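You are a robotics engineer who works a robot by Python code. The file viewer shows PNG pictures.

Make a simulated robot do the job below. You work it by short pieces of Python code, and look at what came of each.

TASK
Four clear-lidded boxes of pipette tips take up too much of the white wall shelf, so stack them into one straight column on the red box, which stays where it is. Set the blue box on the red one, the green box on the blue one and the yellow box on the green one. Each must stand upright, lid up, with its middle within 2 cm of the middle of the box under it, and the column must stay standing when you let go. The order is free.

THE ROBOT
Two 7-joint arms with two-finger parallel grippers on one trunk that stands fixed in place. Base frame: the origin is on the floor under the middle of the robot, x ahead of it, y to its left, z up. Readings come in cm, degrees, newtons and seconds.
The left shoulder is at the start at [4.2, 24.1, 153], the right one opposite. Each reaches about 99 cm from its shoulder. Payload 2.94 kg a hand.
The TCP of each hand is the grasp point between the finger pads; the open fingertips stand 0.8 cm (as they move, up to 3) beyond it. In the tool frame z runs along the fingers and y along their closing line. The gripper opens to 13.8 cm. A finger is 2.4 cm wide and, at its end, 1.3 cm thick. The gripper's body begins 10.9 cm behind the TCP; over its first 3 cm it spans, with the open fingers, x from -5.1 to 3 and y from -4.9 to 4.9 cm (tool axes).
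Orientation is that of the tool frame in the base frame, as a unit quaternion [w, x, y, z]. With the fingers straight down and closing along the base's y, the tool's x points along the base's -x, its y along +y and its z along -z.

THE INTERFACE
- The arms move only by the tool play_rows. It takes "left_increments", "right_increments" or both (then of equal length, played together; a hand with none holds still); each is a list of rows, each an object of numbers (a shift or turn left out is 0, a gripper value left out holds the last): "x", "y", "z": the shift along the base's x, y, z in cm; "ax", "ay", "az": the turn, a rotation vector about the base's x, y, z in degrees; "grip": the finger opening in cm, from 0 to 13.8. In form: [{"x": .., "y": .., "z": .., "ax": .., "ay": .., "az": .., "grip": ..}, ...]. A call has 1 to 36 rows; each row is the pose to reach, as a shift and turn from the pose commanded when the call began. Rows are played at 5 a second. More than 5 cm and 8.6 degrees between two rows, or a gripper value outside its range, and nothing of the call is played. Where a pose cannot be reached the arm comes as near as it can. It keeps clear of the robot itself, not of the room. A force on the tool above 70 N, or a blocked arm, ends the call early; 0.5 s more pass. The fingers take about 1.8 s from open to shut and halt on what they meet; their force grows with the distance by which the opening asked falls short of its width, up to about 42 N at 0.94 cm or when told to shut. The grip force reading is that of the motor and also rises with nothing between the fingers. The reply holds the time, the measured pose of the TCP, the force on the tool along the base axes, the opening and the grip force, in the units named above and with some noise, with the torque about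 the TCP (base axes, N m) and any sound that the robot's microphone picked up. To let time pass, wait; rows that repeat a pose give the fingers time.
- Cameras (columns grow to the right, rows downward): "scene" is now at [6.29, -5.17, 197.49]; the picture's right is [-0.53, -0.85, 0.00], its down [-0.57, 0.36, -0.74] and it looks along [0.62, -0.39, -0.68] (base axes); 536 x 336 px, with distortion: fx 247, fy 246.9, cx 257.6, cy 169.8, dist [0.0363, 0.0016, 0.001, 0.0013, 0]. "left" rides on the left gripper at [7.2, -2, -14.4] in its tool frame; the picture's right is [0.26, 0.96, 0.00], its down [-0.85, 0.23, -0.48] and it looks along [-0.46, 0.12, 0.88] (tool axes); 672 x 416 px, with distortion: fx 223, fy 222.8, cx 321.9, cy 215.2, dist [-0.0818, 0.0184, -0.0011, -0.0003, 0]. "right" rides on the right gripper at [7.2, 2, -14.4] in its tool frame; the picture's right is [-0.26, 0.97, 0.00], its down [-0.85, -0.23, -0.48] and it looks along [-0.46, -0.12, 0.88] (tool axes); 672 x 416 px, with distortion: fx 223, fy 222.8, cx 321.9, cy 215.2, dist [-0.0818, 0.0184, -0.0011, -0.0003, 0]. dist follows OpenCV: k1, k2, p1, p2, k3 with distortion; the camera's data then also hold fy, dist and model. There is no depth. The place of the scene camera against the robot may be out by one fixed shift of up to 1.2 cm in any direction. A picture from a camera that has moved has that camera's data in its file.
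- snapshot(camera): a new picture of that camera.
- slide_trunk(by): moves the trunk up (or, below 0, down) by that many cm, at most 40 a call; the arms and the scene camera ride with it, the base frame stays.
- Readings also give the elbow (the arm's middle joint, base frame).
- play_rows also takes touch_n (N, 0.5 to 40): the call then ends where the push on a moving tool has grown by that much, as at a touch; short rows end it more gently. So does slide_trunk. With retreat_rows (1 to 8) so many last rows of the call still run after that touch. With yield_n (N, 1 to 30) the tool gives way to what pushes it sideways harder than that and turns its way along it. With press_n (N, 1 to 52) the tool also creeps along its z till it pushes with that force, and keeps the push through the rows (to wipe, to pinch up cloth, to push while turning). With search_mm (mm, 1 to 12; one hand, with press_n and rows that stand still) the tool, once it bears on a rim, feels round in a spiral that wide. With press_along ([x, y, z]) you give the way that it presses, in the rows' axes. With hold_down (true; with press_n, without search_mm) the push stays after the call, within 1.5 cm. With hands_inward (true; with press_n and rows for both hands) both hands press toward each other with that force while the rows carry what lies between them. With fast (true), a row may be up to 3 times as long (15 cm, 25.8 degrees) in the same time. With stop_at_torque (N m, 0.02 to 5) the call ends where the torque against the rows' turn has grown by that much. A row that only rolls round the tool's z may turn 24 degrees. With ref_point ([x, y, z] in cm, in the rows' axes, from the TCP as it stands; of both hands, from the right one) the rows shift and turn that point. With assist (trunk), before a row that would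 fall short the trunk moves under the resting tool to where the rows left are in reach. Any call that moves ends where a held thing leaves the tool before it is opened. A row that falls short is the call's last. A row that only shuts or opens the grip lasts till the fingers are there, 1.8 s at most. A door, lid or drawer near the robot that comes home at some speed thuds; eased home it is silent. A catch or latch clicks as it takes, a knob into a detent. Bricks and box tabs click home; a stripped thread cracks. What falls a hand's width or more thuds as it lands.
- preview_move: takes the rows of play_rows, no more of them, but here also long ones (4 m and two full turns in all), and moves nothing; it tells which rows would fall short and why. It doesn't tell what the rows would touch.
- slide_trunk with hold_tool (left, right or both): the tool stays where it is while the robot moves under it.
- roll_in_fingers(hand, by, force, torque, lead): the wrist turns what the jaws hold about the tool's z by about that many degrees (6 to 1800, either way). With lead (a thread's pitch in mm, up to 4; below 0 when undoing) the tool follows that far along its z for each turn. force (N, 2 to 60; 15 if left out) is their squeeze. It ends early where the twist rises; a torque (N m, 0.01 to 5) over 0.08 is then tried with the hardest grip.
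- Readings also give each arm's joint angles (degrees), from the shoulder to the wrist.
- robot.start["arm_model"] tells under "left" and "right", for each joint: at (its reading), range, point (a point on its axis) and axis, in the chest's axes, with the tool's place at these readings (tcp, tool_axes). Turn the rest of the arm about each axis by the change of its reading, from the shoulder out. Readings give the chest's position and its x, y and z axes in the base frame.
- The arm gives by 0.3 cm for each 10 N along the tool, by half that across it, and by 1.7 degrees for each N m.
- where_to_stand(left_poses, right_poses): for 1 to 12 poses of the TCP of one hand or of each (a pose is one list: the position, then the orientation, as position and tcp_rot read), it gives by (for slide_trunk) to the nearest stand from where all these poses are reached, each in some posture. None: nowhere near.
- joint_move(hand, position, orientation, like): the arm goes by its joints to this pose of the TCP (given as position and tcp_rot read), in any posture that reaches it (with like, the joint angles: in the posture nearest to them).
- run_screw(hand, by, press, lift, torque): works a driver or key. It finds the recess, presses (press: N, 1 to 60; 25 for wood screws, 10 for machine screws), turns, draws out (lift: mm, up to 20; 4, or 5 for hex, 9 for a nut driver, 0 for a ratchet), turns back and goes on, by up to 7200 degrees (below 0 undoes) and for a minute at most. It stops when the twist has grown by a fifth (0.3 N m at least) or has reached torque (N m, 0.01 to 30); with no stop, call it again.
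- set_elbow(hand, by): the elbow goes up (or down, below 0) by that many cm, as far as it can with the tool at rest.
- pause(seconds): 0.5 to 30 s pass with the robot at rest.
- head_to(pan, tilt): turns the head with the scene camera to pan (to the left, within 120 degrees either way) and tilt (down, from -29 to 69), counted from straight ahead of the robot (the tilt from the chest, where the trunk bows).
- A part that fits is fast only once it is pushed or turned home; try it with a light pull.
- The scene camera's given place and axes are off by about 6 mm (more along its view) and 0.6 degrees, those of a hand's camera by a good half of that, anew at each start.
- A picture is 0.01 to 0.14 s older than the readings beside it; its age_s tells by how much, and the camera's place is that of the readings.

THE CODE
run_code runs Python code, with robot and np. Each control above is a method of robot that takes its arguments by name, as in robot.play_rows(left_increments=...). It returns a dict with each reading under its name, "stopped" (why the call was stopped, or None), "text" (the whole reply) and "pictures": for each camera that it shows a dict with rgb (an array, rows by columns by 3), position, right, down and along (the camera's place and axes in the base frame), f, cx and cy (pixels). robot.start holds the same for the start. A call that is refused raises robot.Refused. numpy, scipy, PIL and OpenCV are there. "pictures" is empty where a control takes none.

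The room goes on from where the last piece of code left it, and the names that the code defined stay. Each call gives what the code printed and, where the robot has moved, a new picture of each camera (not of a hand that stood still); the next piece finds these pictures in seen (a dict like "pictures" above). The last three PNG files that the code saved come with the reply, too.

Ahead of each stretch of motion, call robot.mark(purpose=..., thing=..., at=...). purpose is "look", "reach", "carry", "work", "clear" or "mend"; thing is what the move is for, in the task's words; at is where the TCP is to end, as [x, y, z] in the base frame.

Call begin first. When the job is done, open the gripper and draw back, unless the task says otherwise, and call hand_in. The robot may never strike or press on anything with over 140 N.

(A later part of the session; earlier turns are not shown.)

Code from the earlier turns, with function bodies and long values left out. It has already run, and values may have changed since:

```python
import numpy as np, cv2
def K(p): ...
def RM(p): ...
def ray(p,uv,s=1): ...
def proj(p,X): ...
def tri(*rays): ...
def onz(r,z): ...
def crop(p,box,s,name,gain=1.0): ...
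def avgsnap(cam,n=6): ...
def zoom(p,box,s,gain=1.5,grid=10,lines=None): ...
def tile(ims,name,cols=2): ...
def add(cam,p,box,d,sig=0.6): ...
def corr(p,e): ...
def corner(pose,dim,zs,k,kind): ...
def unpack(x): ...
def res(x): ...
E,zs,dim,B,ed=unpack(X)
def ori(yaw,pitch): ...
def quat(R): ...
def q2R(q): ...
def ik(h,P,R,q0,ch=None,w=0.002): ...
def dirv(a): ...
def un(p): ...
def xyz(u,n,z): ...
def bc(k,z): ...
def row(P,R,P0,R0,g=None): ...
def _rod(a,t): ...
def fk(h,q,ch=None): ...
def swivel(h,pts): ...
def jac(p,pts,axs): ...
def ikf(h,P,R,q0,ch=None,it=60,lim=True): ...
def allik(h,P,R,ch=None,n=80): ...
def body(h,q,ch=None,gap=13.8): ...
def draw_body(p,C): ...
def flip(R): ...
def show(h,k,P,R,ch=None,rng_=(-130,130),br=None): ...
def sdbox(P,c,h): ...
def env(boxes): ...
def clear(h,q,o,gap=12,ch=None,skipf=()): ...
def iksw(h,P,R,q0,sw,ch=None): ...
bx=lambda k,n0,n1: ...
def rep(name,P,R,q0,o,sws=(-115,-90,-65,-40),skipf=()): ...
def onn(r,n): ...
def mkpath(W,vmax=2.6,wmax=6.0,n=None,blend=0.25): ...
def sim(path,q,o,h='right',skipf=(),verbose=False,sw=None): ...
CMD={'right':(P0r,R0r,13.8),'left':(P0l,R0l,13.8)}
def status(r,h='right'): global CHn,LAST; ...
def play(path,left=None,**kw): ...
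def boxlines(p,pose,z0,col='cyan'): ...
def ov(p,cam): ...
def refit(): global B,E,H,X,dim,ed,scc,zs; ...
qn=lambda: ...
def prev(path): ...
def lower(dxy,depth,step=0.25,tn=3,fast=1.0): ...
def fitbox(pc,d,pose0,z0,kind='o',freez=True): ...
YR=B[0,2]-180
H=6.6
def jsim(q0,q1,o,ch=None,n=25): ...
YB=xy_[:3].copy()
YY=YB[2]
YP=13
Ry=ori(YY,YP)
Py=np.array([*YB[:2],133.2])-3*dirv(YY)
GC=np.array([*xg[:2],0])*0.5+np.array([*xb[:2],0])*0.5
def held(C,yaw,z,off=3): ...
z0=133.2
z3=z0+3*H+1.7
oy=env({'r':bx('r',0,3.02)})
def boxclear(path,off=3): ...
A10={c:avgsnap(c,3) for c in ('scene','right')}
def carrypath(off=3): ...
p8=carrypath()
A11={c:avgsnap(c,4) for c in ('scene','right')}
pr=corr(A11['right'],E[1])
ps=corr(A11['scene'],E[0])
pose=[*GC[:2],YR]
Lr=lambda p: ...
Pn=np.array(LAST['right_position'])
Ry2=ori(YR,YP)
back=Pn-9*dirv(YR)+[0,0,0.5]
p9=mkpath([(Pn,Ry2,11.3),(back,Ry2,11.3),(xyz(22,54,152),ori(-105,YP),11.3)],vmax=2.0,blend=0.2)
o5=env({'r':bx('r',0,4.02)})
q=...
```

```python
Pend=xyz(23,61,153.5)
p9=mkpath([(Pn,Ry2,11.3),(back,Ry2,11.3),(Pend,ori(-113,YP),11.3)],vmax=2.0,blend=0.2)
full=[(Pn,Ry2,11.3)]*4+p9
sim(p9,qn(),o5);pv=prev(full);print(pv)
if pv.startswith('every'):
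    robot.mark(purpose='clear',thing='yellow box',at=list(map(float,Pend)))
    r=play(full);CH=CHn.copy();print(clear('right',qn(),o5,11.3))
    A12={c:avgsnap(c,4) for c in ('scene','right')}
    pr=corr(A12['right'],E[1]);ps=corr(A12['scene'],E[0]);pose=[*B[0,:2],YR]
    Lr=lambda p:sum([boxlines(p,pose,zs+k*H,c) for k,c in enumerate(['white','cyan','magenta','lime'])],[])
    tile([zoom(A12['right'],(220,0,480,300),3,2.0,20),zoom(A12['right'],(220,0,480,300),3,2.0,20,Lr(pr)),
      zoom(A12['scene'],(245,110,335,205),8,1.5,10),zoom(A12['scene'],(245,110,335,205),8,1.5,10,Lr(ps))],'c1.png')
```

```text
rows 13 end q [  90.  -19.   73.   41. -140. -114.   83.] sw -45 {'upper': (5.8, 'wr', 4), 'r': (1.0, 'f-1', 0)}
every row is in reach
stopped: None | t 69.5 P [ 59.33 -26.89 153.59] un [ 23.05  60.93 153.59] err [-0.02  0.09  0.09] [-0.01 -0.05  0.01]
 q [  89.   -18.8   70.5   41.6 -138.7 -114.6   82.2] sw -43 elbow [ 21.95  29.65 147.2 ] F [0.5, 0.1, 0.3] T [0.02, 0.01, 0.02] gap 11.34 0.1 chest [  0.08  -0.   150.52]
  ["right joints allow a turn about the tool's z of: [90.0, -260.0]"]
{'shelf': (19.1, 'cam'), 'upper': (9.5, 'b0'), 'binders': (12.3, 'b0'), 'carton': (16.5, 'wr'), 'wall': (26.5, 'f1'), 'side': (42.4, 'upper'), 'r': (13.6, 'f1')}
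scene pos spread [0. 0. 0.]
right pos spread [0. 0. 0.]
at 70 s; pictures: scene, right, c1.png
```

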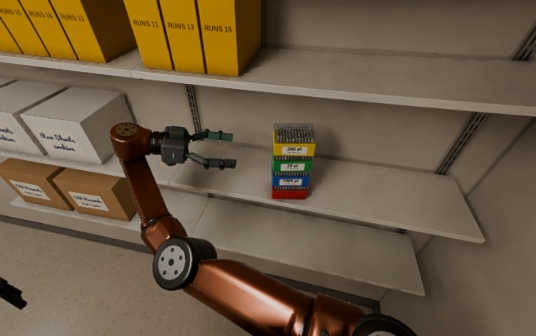

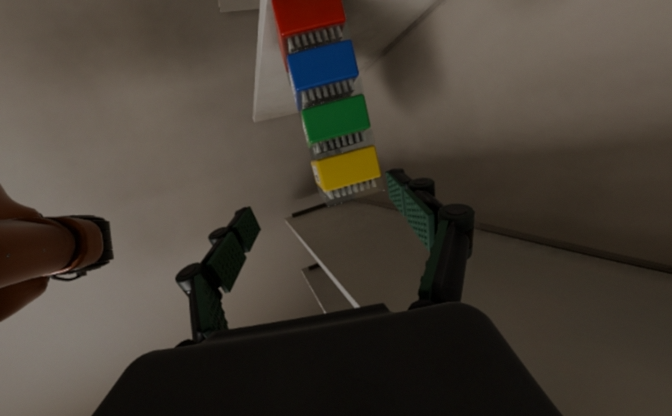

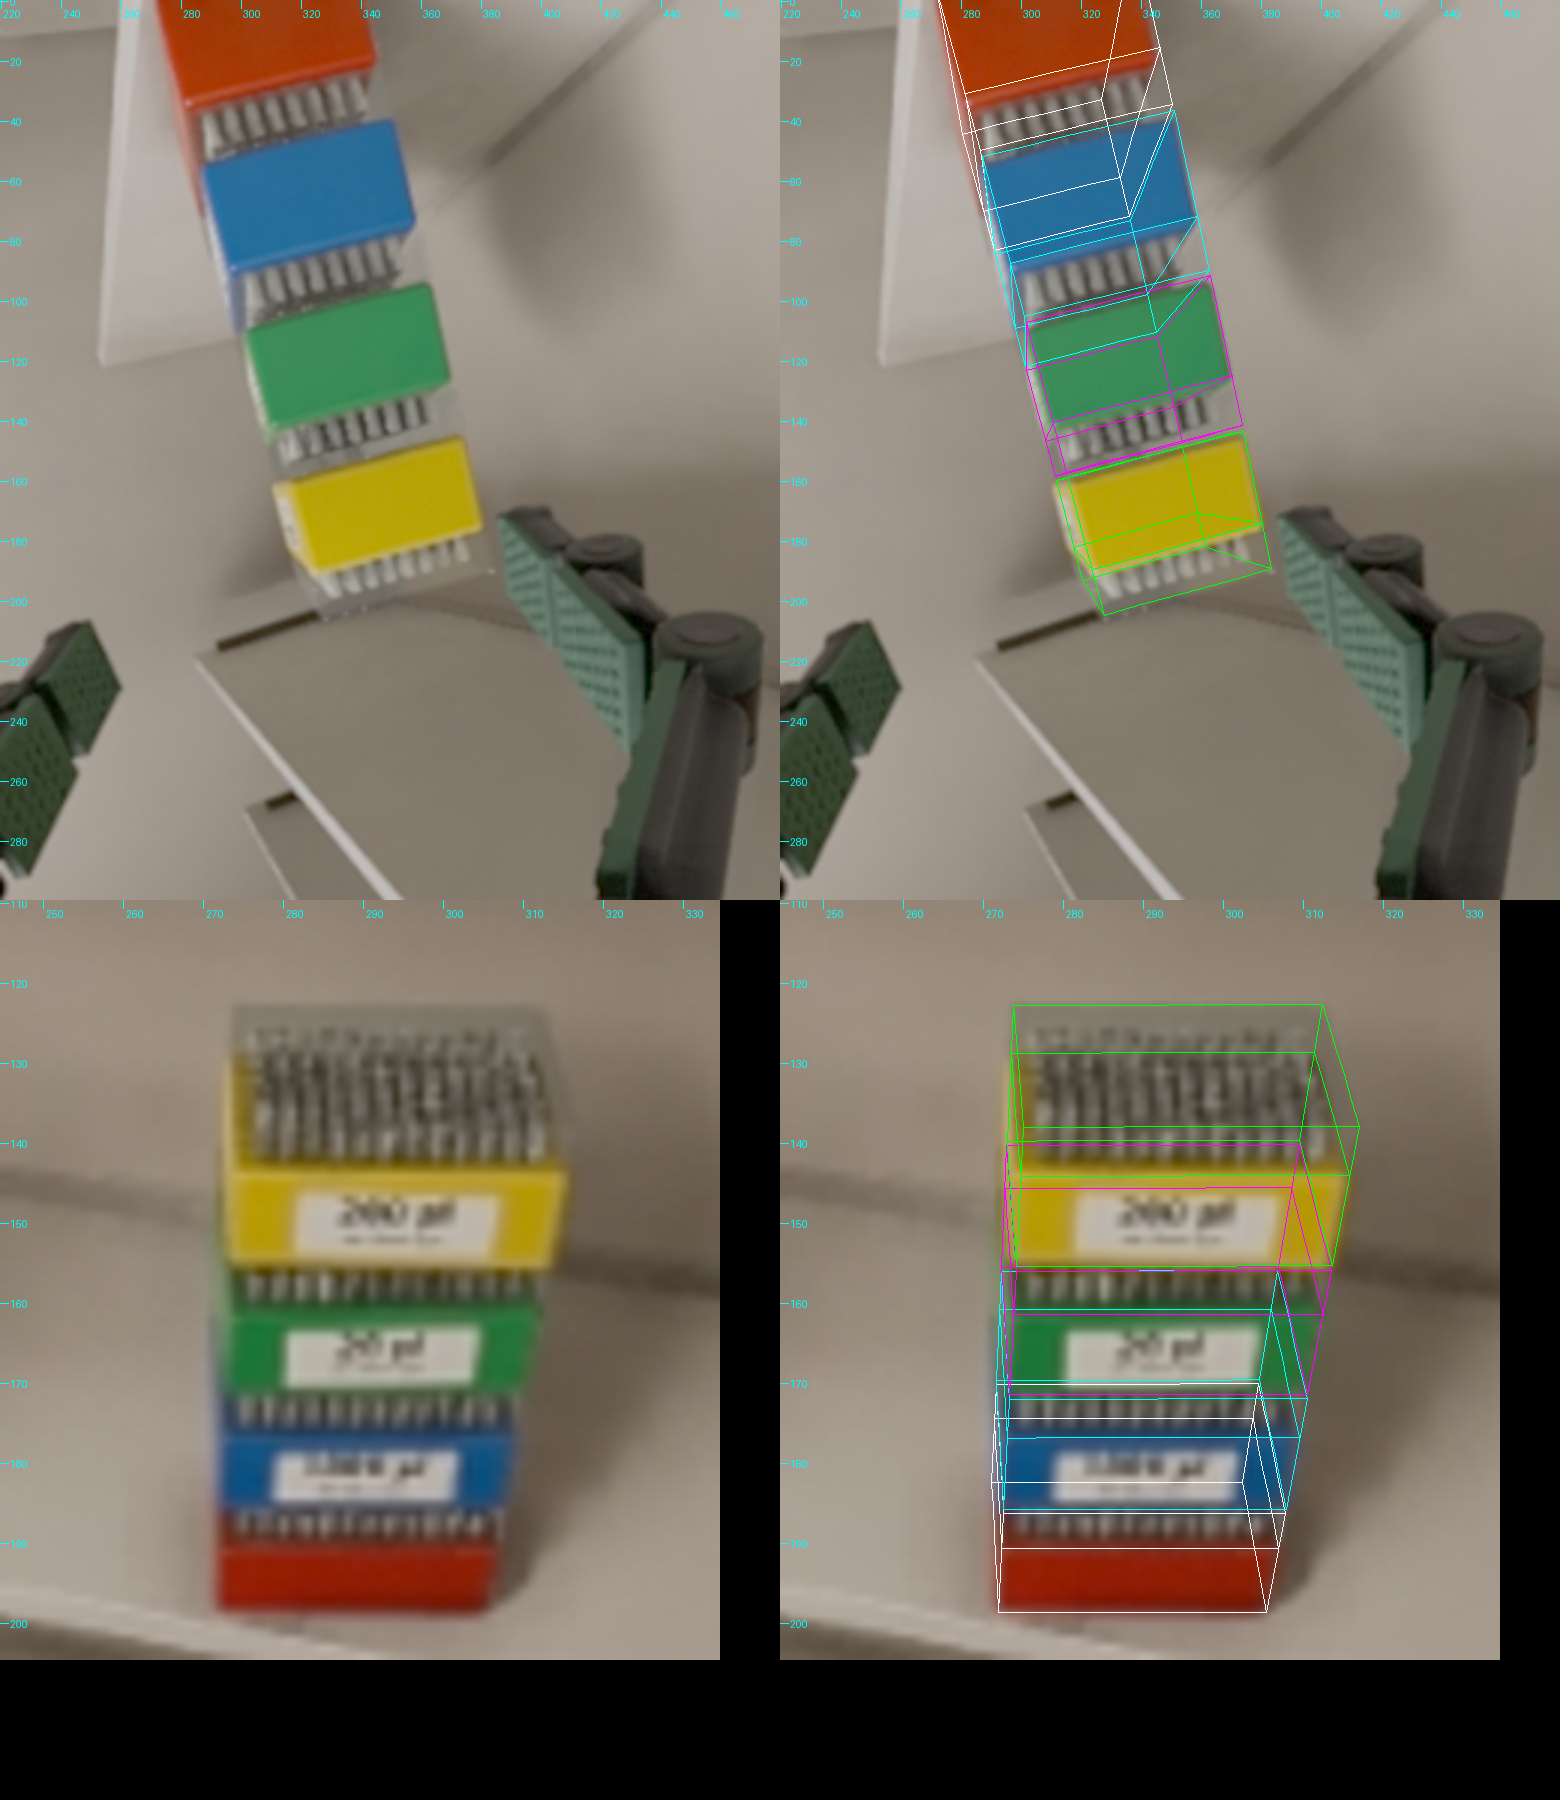

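Request:
hand_in()

```text
Handed in.
```

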